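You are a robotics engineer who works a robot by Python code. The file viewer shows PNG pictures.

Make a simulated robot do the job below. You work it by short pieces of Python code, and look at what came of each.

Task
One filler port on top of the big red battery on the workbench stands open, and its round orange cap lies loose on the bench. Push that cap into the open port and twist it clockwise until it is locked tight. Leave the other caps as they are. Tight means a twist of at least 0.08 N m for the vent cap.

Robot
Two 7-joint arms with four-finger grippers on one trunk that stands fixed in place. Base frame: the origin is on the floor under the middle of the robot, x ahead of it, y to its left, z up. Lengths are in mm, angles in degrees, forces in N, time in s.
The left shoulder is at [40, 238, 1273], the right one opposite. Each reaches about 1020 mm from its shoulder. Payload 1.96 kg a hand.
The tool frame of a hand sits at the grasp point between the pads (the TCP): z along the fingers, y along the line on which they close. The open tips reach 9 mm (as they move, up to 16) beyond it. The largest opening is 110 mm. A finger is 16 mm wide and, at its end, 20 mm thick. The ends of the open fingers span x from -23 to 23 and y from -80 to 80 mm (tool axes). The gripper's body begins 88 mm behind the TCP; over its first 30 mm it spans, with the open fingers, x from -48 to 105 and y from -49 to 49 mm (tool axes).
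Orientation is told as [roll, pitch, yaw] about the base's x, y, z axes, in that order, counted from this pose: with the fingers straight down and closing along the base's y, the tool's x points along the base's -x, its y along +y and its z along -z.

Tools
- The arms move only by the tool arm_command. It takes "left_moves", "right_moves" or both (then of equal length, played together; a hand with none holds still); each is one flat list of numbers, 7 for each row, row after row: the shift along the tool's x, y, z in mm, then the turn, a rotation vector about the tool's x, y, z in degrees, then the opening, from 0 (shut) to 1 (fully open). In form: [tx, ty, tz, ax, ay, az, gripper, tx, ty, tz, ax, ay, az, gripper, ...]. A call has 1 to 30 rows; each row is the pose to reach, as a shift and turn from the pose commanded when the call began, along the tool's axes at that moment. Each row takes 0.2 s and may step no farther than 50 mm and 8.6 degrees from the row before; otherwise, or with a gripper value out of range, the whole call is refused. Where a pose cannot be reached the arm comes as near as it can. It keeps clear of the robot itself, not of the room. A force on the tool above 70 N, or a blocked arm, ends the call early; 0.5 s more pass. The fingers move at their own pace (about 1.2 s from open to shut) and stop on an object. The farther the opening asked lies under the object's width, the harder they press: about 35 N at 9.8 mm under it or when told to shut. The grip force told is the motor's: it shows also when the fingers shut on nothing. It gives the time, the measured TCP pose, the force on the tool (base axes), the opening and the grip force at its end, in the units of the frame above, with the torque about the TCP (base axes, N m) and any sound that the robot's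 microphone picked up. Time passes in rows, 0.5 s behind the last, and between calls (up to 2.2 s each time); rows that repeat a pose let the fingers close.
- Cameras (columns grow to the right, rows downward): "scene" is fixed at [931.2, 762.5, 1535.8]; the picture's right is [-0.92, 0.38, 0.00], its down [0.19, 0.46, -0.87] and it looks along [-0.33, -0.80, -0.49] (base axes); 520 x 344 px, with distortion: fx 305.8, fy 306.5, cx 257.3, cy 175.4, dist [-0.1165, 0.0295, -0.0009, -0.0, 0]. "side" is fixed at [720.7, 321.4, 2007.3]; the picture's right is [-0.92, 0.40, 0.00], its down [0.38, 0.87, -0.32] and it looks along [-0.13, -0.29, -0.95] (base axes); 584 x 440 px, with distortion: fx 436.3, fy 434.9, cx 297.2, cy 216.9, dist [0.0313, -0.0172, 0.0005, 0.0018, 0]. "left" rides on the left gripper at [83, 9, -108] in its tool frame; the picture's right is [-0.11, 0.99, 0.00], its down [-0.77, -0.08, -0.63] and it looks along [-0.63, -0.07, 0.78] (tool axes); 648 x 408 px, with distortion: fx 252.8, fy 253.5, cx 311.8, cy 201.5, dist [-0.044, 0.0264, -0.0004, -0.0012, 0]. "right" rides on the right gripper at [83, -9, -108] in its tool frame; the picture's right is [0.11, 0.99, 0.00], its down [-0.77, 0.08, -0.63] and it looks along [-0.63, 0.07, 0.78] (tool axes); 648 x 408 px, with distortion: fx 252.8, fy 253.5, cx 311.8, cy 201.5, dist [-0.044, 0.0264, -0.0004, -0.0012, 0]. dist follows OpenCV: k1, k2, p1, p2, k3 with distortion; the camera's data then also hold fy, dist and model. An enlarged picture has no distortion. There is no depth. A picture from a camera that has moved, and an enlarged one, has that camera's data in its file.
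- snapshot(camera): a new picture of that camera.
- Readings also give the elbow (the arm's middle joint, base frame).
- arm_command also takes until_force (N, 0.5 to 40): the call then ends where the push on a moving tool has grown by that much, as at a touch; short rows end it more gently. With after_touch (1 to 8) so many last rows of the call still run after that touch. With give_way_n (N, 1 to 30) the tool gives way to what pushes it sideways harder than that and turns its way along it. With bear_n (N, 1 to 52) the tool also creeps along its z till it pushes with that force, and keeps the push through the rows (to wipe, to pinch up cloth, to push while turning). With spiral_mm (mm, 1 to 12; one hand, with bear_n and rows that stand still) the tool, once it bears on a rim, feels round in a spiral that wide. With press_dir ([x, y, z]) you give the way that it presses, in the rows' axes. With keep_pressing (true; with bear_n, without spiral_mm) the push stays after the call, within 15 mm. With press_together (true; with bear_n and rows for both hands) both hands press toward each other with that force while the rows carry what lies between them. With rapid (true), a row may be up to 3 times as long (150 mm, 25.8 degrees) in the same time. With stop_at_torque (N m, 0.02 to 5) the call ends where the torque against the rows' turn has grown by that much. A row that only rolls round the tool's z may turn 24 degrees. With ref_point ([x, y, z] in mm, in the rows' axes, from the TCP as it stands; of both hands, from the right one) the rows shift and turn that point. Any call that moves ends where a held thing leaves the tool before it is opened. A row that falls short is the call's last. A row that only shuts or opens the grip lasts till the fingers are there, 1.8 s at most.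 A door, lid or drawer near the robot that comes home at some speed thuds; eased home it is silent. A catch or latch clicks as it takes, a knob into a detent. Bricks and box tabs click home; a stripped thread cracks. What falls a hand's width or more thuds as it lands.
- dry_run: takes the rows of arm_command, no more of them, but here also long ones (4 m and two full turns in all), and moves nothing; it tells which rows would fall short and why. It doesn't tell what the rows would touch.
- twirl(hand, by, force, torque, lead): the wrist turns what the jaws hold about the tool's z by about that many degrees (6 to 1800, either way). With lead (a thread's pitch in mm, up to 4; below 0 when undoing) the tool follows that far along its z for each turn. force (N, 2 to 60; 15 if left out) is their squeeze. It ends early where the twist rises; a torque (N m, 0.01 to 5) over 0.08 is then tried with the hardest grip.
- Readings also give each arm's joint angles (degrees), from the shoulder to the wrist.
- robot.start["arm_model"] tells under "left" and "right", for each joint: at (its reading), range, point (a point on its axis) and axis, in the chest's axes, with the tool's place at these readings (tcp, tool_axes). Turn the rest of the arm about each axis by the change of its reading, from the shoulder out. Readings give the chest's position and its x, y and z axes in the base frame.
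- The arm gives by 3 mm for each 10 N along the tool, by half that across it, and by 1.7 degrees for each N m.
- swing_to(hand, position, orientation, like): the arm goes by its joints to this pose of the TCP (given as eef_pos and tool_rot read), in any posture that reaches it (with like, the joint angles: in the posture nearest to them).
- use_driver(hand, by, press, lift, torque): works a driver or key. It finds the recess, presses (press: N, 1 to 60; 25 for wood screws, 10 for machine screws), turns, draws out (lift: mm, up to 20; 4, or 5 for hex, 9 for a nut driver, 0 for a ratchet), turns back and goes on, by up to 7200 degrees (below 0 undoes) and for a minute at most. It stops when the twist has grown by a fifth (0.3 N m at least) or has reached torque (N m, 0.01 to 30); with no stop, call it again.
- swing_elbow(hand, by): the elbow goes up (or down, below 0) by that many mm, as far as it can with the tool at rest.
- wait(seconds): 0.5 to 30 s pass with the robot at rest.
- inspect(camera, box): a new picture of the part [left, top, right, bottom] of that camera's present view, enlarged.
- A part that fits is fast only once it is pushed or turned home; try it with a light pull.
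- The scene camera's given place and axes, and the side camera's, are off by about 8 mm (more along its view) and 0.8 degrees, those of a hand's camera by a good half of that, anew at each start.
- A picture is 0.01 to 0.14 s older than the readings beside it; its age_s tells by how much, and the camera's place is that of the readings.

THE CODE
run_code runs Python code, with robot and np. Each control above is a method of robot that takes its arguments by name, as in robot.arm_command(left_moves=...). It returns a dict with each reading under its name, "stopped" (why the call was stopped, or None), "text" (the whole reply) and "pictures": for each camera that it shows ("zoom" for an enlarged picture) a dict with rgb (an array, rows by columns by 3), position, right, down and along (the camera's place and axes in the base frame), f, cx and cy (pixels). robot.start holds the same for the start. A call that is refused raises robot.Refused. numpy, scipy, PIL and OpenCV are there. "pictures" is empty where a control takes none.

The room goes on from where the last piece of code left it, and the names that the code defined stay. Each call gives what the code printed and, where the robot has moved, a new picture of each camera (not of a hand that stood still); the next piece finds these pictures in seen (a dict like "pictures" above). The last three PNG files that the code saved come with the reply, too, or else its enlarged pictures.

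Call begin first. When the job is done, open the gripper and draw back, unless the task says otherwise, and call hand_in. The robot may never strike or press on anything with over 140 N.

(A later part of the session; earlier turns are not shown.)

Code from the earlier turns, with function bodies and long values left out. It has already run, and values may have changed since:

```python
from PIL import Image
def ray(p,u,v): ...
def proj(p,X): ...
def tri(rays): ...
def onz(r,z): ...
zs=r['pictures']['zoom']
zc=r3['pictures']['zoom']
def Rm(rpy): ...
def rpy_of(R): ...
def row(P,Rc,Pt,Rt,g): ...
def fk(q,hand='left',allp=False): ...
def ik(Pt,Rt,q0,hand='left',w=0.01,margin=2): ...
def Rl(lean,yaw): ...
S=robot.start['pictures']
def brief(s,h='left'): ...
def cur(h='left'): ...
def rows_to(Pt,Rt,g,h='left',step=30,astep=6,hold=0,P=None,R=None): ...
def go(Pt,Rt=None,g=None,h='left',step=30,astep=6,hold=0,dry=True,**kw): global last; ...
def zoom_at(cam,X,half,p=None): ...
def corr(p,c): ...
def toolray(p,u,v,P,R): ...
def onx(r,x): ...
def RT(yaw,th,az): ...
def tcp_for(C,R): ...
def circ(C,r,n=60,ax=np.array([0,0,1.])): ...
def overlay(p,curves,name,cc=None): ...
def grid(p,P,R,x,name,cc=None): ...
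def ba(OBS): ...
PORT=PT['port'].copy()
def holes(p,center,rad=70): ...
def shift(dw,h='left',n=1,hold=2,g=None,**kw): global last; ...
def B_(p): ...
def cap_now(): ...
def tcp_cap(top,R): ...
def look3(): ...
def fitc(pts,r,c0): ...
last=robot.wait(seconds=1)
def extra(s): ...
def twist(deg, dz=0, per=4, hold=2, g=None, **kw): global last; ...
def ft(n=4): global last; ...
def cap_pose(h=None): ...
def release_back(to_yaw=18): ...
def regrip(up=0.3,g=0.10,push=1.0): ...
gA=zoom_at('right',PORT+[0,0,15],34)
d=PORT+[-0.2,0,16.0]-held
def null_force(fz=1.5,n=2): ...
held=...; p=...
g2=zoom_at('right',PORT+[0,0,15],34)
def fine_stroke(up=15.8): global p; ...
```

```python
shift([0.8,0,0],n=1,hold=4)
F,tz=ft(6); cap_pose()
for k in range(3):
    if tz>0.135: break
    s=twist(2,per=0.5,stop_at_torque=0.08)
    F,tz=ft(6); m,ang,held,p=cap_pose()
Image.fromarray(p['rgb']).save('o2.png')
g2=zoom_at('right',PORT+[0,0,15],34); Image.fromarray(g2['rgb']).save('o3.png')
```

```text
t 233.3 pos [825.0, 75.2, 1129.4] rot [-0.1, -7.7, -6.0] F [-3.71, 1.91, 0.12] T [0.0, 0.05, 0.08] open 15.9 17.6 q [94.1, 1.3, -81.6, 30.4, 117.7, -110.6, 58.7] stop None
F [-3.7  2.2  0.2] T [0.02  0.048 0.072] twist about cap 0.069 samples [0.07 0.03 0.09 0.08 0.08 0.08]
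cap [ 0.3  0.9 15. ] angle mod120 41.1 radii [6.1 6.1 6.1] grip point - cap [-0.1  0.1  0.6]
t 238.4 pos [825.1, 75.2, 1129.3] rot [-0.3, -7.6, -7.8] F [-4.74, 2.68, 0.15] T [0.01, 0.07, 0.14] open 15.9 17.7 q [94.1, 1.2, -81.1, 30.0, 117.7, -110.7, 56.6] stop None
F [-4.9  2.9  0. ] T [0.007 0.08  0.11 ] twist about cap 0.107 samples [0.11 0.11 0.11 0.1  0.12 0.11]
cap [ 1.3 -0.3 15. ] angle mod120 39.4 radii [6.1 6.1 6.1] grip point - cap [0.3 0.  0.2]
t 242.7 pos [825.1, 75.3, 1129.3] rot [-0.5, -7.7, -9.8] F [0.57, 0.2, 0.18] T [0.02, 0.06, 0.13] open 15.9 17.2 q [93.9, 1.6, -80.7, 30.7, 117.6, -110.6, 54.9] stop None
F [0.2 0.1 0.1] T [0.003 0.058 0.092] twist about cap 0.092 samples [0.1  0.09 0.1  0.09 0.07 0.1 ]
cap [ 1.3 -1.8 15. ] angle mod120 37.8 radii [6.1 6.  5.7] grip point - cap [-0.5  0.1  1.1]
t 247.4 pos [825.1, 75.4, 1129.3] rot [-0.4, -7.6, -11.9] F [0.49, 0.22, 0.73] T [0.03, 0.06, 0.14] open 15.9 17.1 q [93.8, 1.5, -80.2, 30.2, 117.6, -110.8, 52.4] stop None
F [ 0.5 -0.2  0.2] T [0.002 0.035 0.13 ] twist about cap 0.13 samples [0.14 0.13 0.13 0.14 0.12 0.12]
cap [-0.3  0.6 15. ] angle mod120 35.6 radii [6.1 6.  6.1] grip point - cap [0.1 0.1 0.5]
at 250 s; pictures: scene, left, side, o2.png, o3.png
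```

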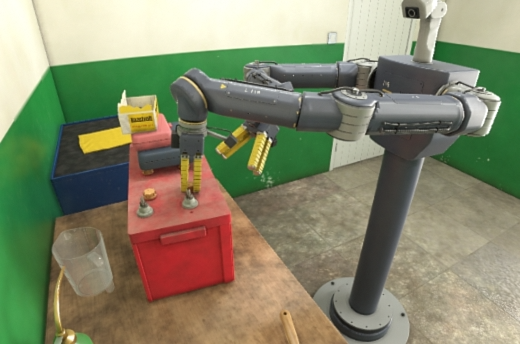

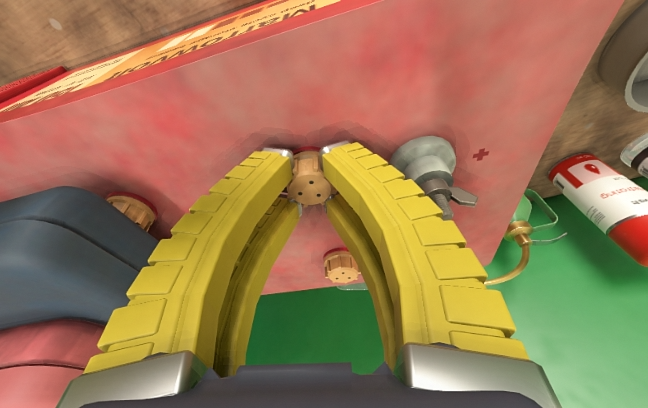

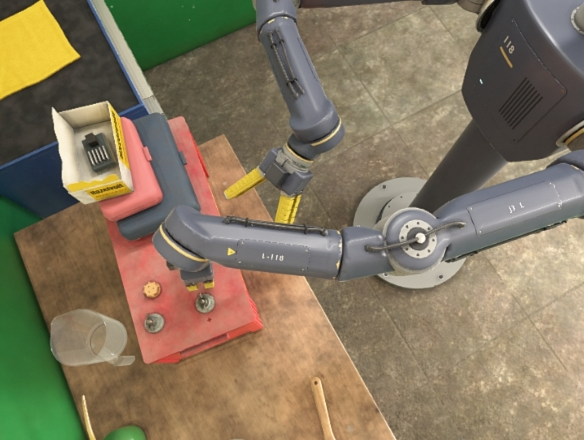

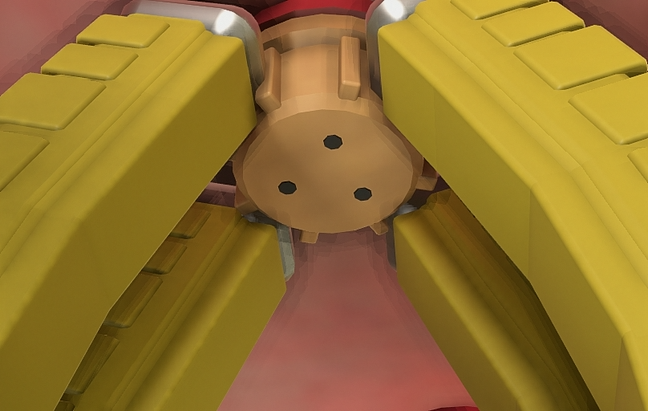

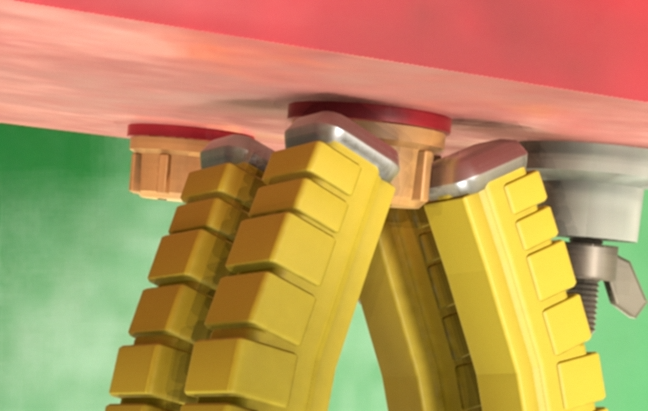

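```python
s=twist(2,per=0.5,stop_at_torque=0.06)
F,tz=ft(8); m,angT,held,p=cap_pose()
shift([0,0,0],g=0.23,hold=5)
ft(4)
shift([0,0,12],n=4,hold=2,until_force=4)
m,angR,held,p=cap_pose(); Image.fromarray(p['rgb']).save('o2.png')
print(angT,angR)
g2=zoom_at('right',PORT+[0,0,15],34); Image.fromarray(g2['rgb']).save('o3.png')
```

```text
t 252.5 pos [825.1, 75.4, 1129.3] rot [-0.3, -7.6, -14.0] F [1.93, 1.92, 0.37] T [0.01, 0.03, 0.1] open 15.9 16.5 q [93.8, 1.6, -79.9, 30.4, 117.4, -110.9, 50.5] stop None
F [1.9 2.  0.2] T [-0.     0.05   0.132] twist about cap 0.129 samples [0.13 0.12 0.14 0.15 0.12 0.14 0.14 0.12]
cap [ 0.9 -0.  15. ] angle mod120 33.5 radii [6.1 6.1 6.1] grip point - cap [-0.3  0.2  0.9]
t 258.3 pos [824.7, 74.5, 1129.3] rot [-0.3, -8.1, -14.0] F [0.49, 0.45, 0.16] T [0.03, -0.03, 0.02] open 25.9 4.4 q [93.6, 2.3, -80.0, 32.1, 117.1, -110.3, 51.2] stop None
F [-0.1 -0.1  0. ] T [-0.008  0.008  0.   ] twist about cap 0.0 samples [ 0.01  0.03  0.   -0.04]
t 261.7 pos [824.9, 75.6, 1138.8] rot [-0.3, -8.1, -14.0] F [-0.02, -0.16, 0.45] T [0.0, 0.03, -0.01] open 25.9 4.8 q [94.5, 1.9, -79.5, 30.9, 117.7, -111.5, 51.0] stop None
cap [-0.4  0.7 15. ] angle mod120 33.7 radii [6. 6. 6.] grip point - cap [ 1.   0.2 11.1]
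33.48070710813541 33.65804981246334
at 262 s; pictures: scene, left, side, o2.png, o3.png
```

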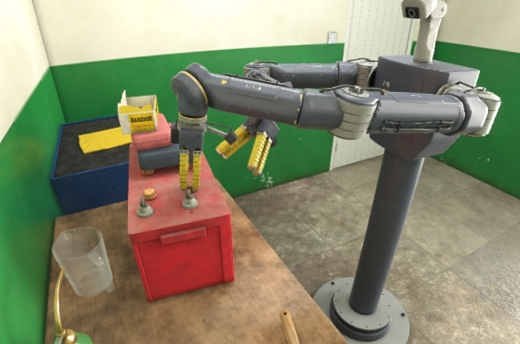

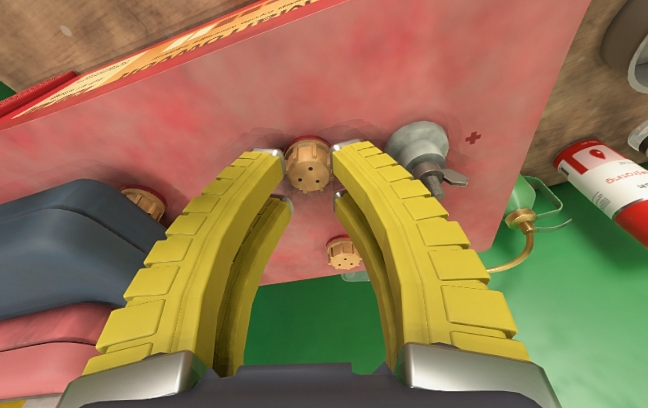

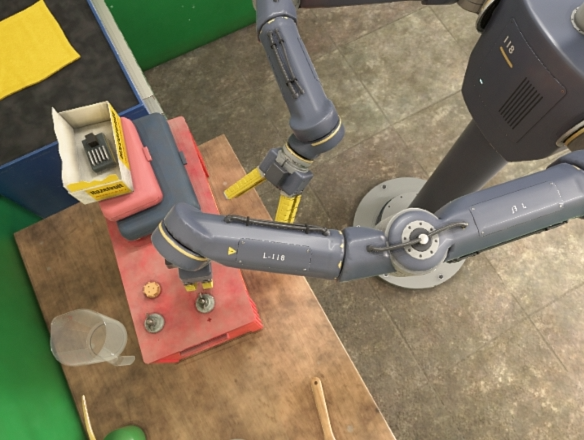

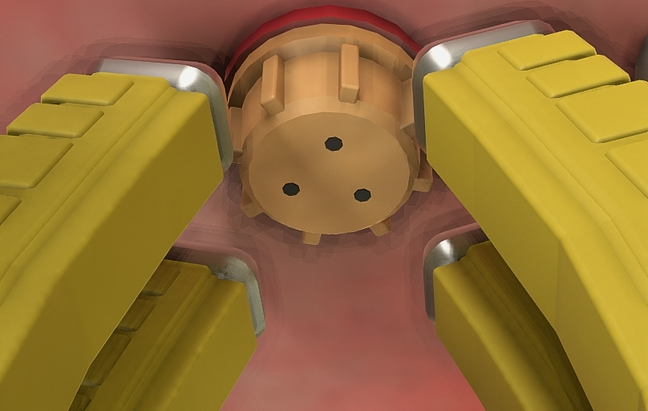

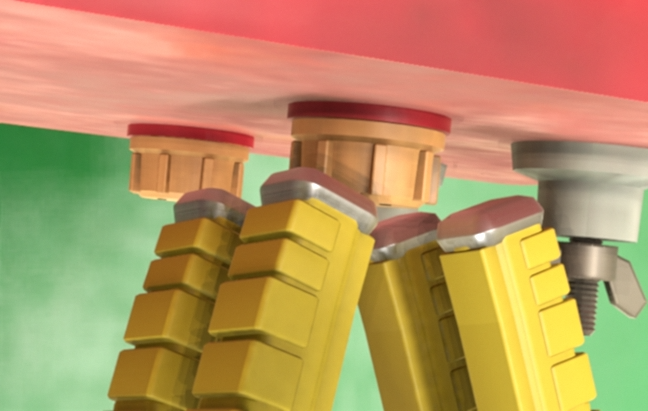

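```python
go([812,72,1170],step=12,until_force=5)
go([590,-30,1160],h='right',step=25)
go([480,-130,1260],Rl(30,15),h='right',step=25)
go([740,100,1230],step=20)
go([650,200,1300],g=1.0,step=25,hold=3)
e1=robot.inspect(camera='side',box=[120,240,240,350])['pictures']['zoom']
e2=robot.inspect(camera='scene',box=[120,165,220,240])['pictures']['zoom']
Image.fromarray(np.hstack([zs['rgb'],e1['rgb']])).save('o1.png')
Image.fromarray(np.hstack([zc['rgb'],e2['rgb']])).save('o2.png')
n1=robot.snapshot(camera='side')['pictures']['side']['rgb']
Image.fromarray(np.hstack([S['side']['rgb'],n1])).save('o3.png')
```

```text
t 263.6 pos [813.9, 71.3, 1171.9] rot [-0.3, -8.1, -14.0] F [-0.1, 0.0, 0.4] T [0.02, -0.02, -0.04] open 25.9 3.6 q [97.4, 3.8, -82.4, 36.1, 123.0, -113.6, 55.7] stop None
    ["left joints allow a turn about the tool's z of: [230.0, -120.0]"]
t 265.0 pos [590.5, -31.4, 1161.2] rot [-0.1, -50.9, 22.0] F [-0.3, -0.4, -0.2] T [0.01, -0.02, 0.01] open 110.0 0.1 q [94.0, 31.7, -89.3, 128.2, -163.3, 93.2, -128.0] stop None
    ["right joints allow a turn about the tool's z of: [300.0, -110.0]"]
t 267.0 pos [481.6, -128.9, 1258.7] rot [0.1, -29.9, 15.4] F [0.4, 0.5, 0.1] T [0.01, 0.0, 0.0] open 110.0 0.1 q [110.2, 40.4, -79.1, 132.8, -127.4, 110.4, -137.5] stop None
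    ["right joints allow a turn about the tool's z of: [340.0, -40.0]"]
t 268.7 pos [740.0, 101.4, 1229.3] rot [-0.1, -7.9, -14.0] F [0.0, -0.4, -0.3] T [-0.02, 0.0, 0.01] open 25.9 3.5 q [102.7, 16.7, -84.6, 63.2, 133.3, -119.4, 73.6] stop None
    ["left joints allow a turn about the tool's z of: [270.0, -130.0]"]
t 270.7 pos [650.8, 197.9, 1299.8] rot [-0.2, -7.8, -13.9] F [-0.14, 0.13, 0.47] T [0.03, -0.01, -0.01] open 110.0 0.0 q [112.4, 32.8, -88.2, 83.2, 145.8, -123.7, 81.2] stop None
    ["left joints allow a turn about the tool's z of: [280.0, -130.0]"]
at 271 s; pictures: scene, right, left, side, o1.png, o2.png, o3.png
```

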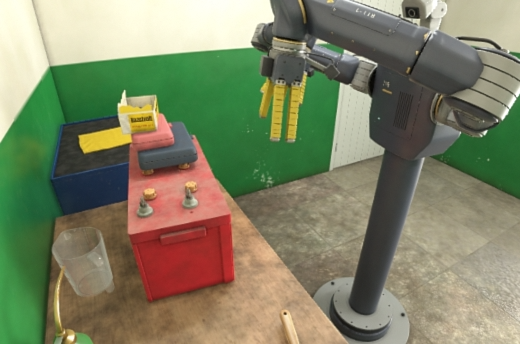

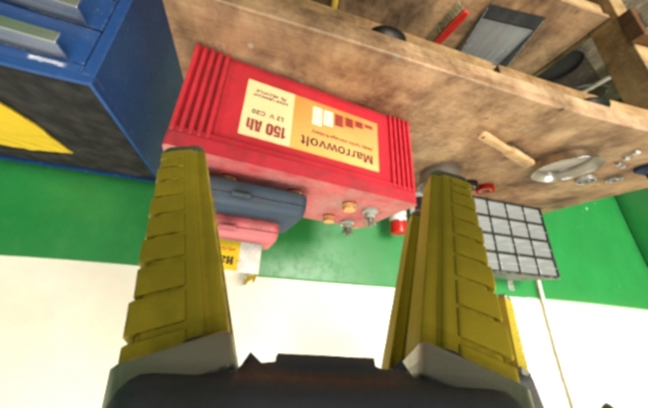

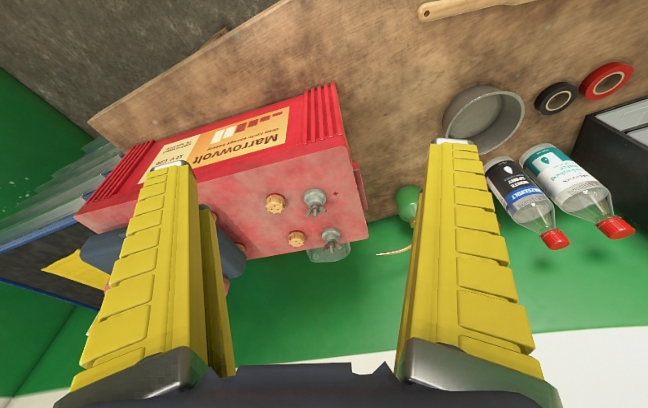

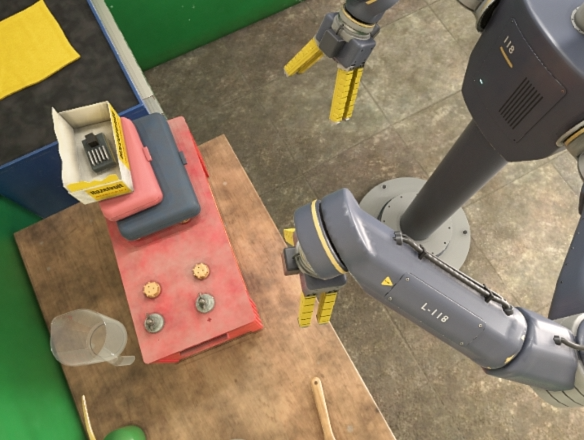

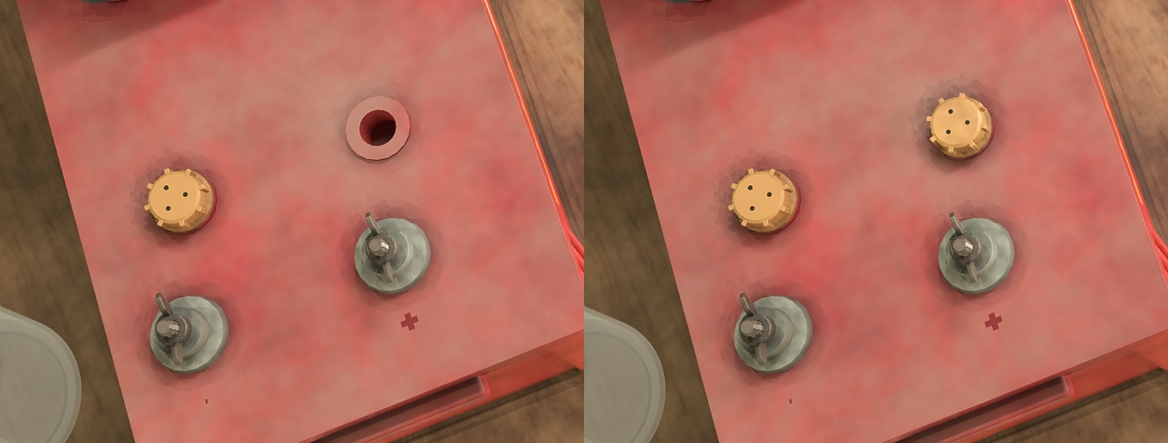

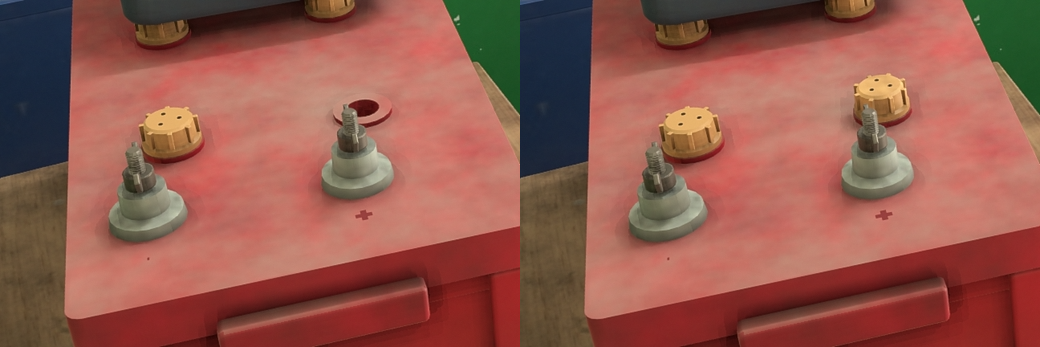

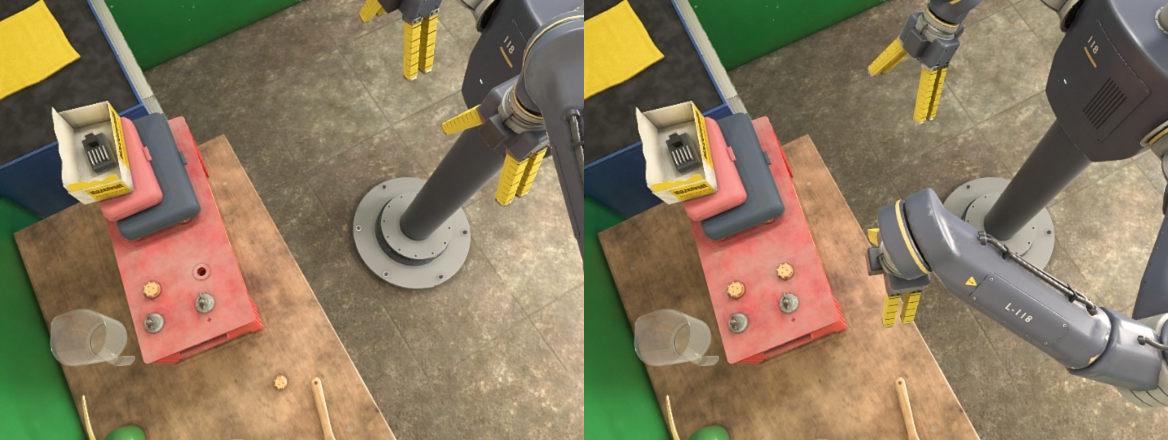

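Request:
hand_in()

```text
Handed in.
```

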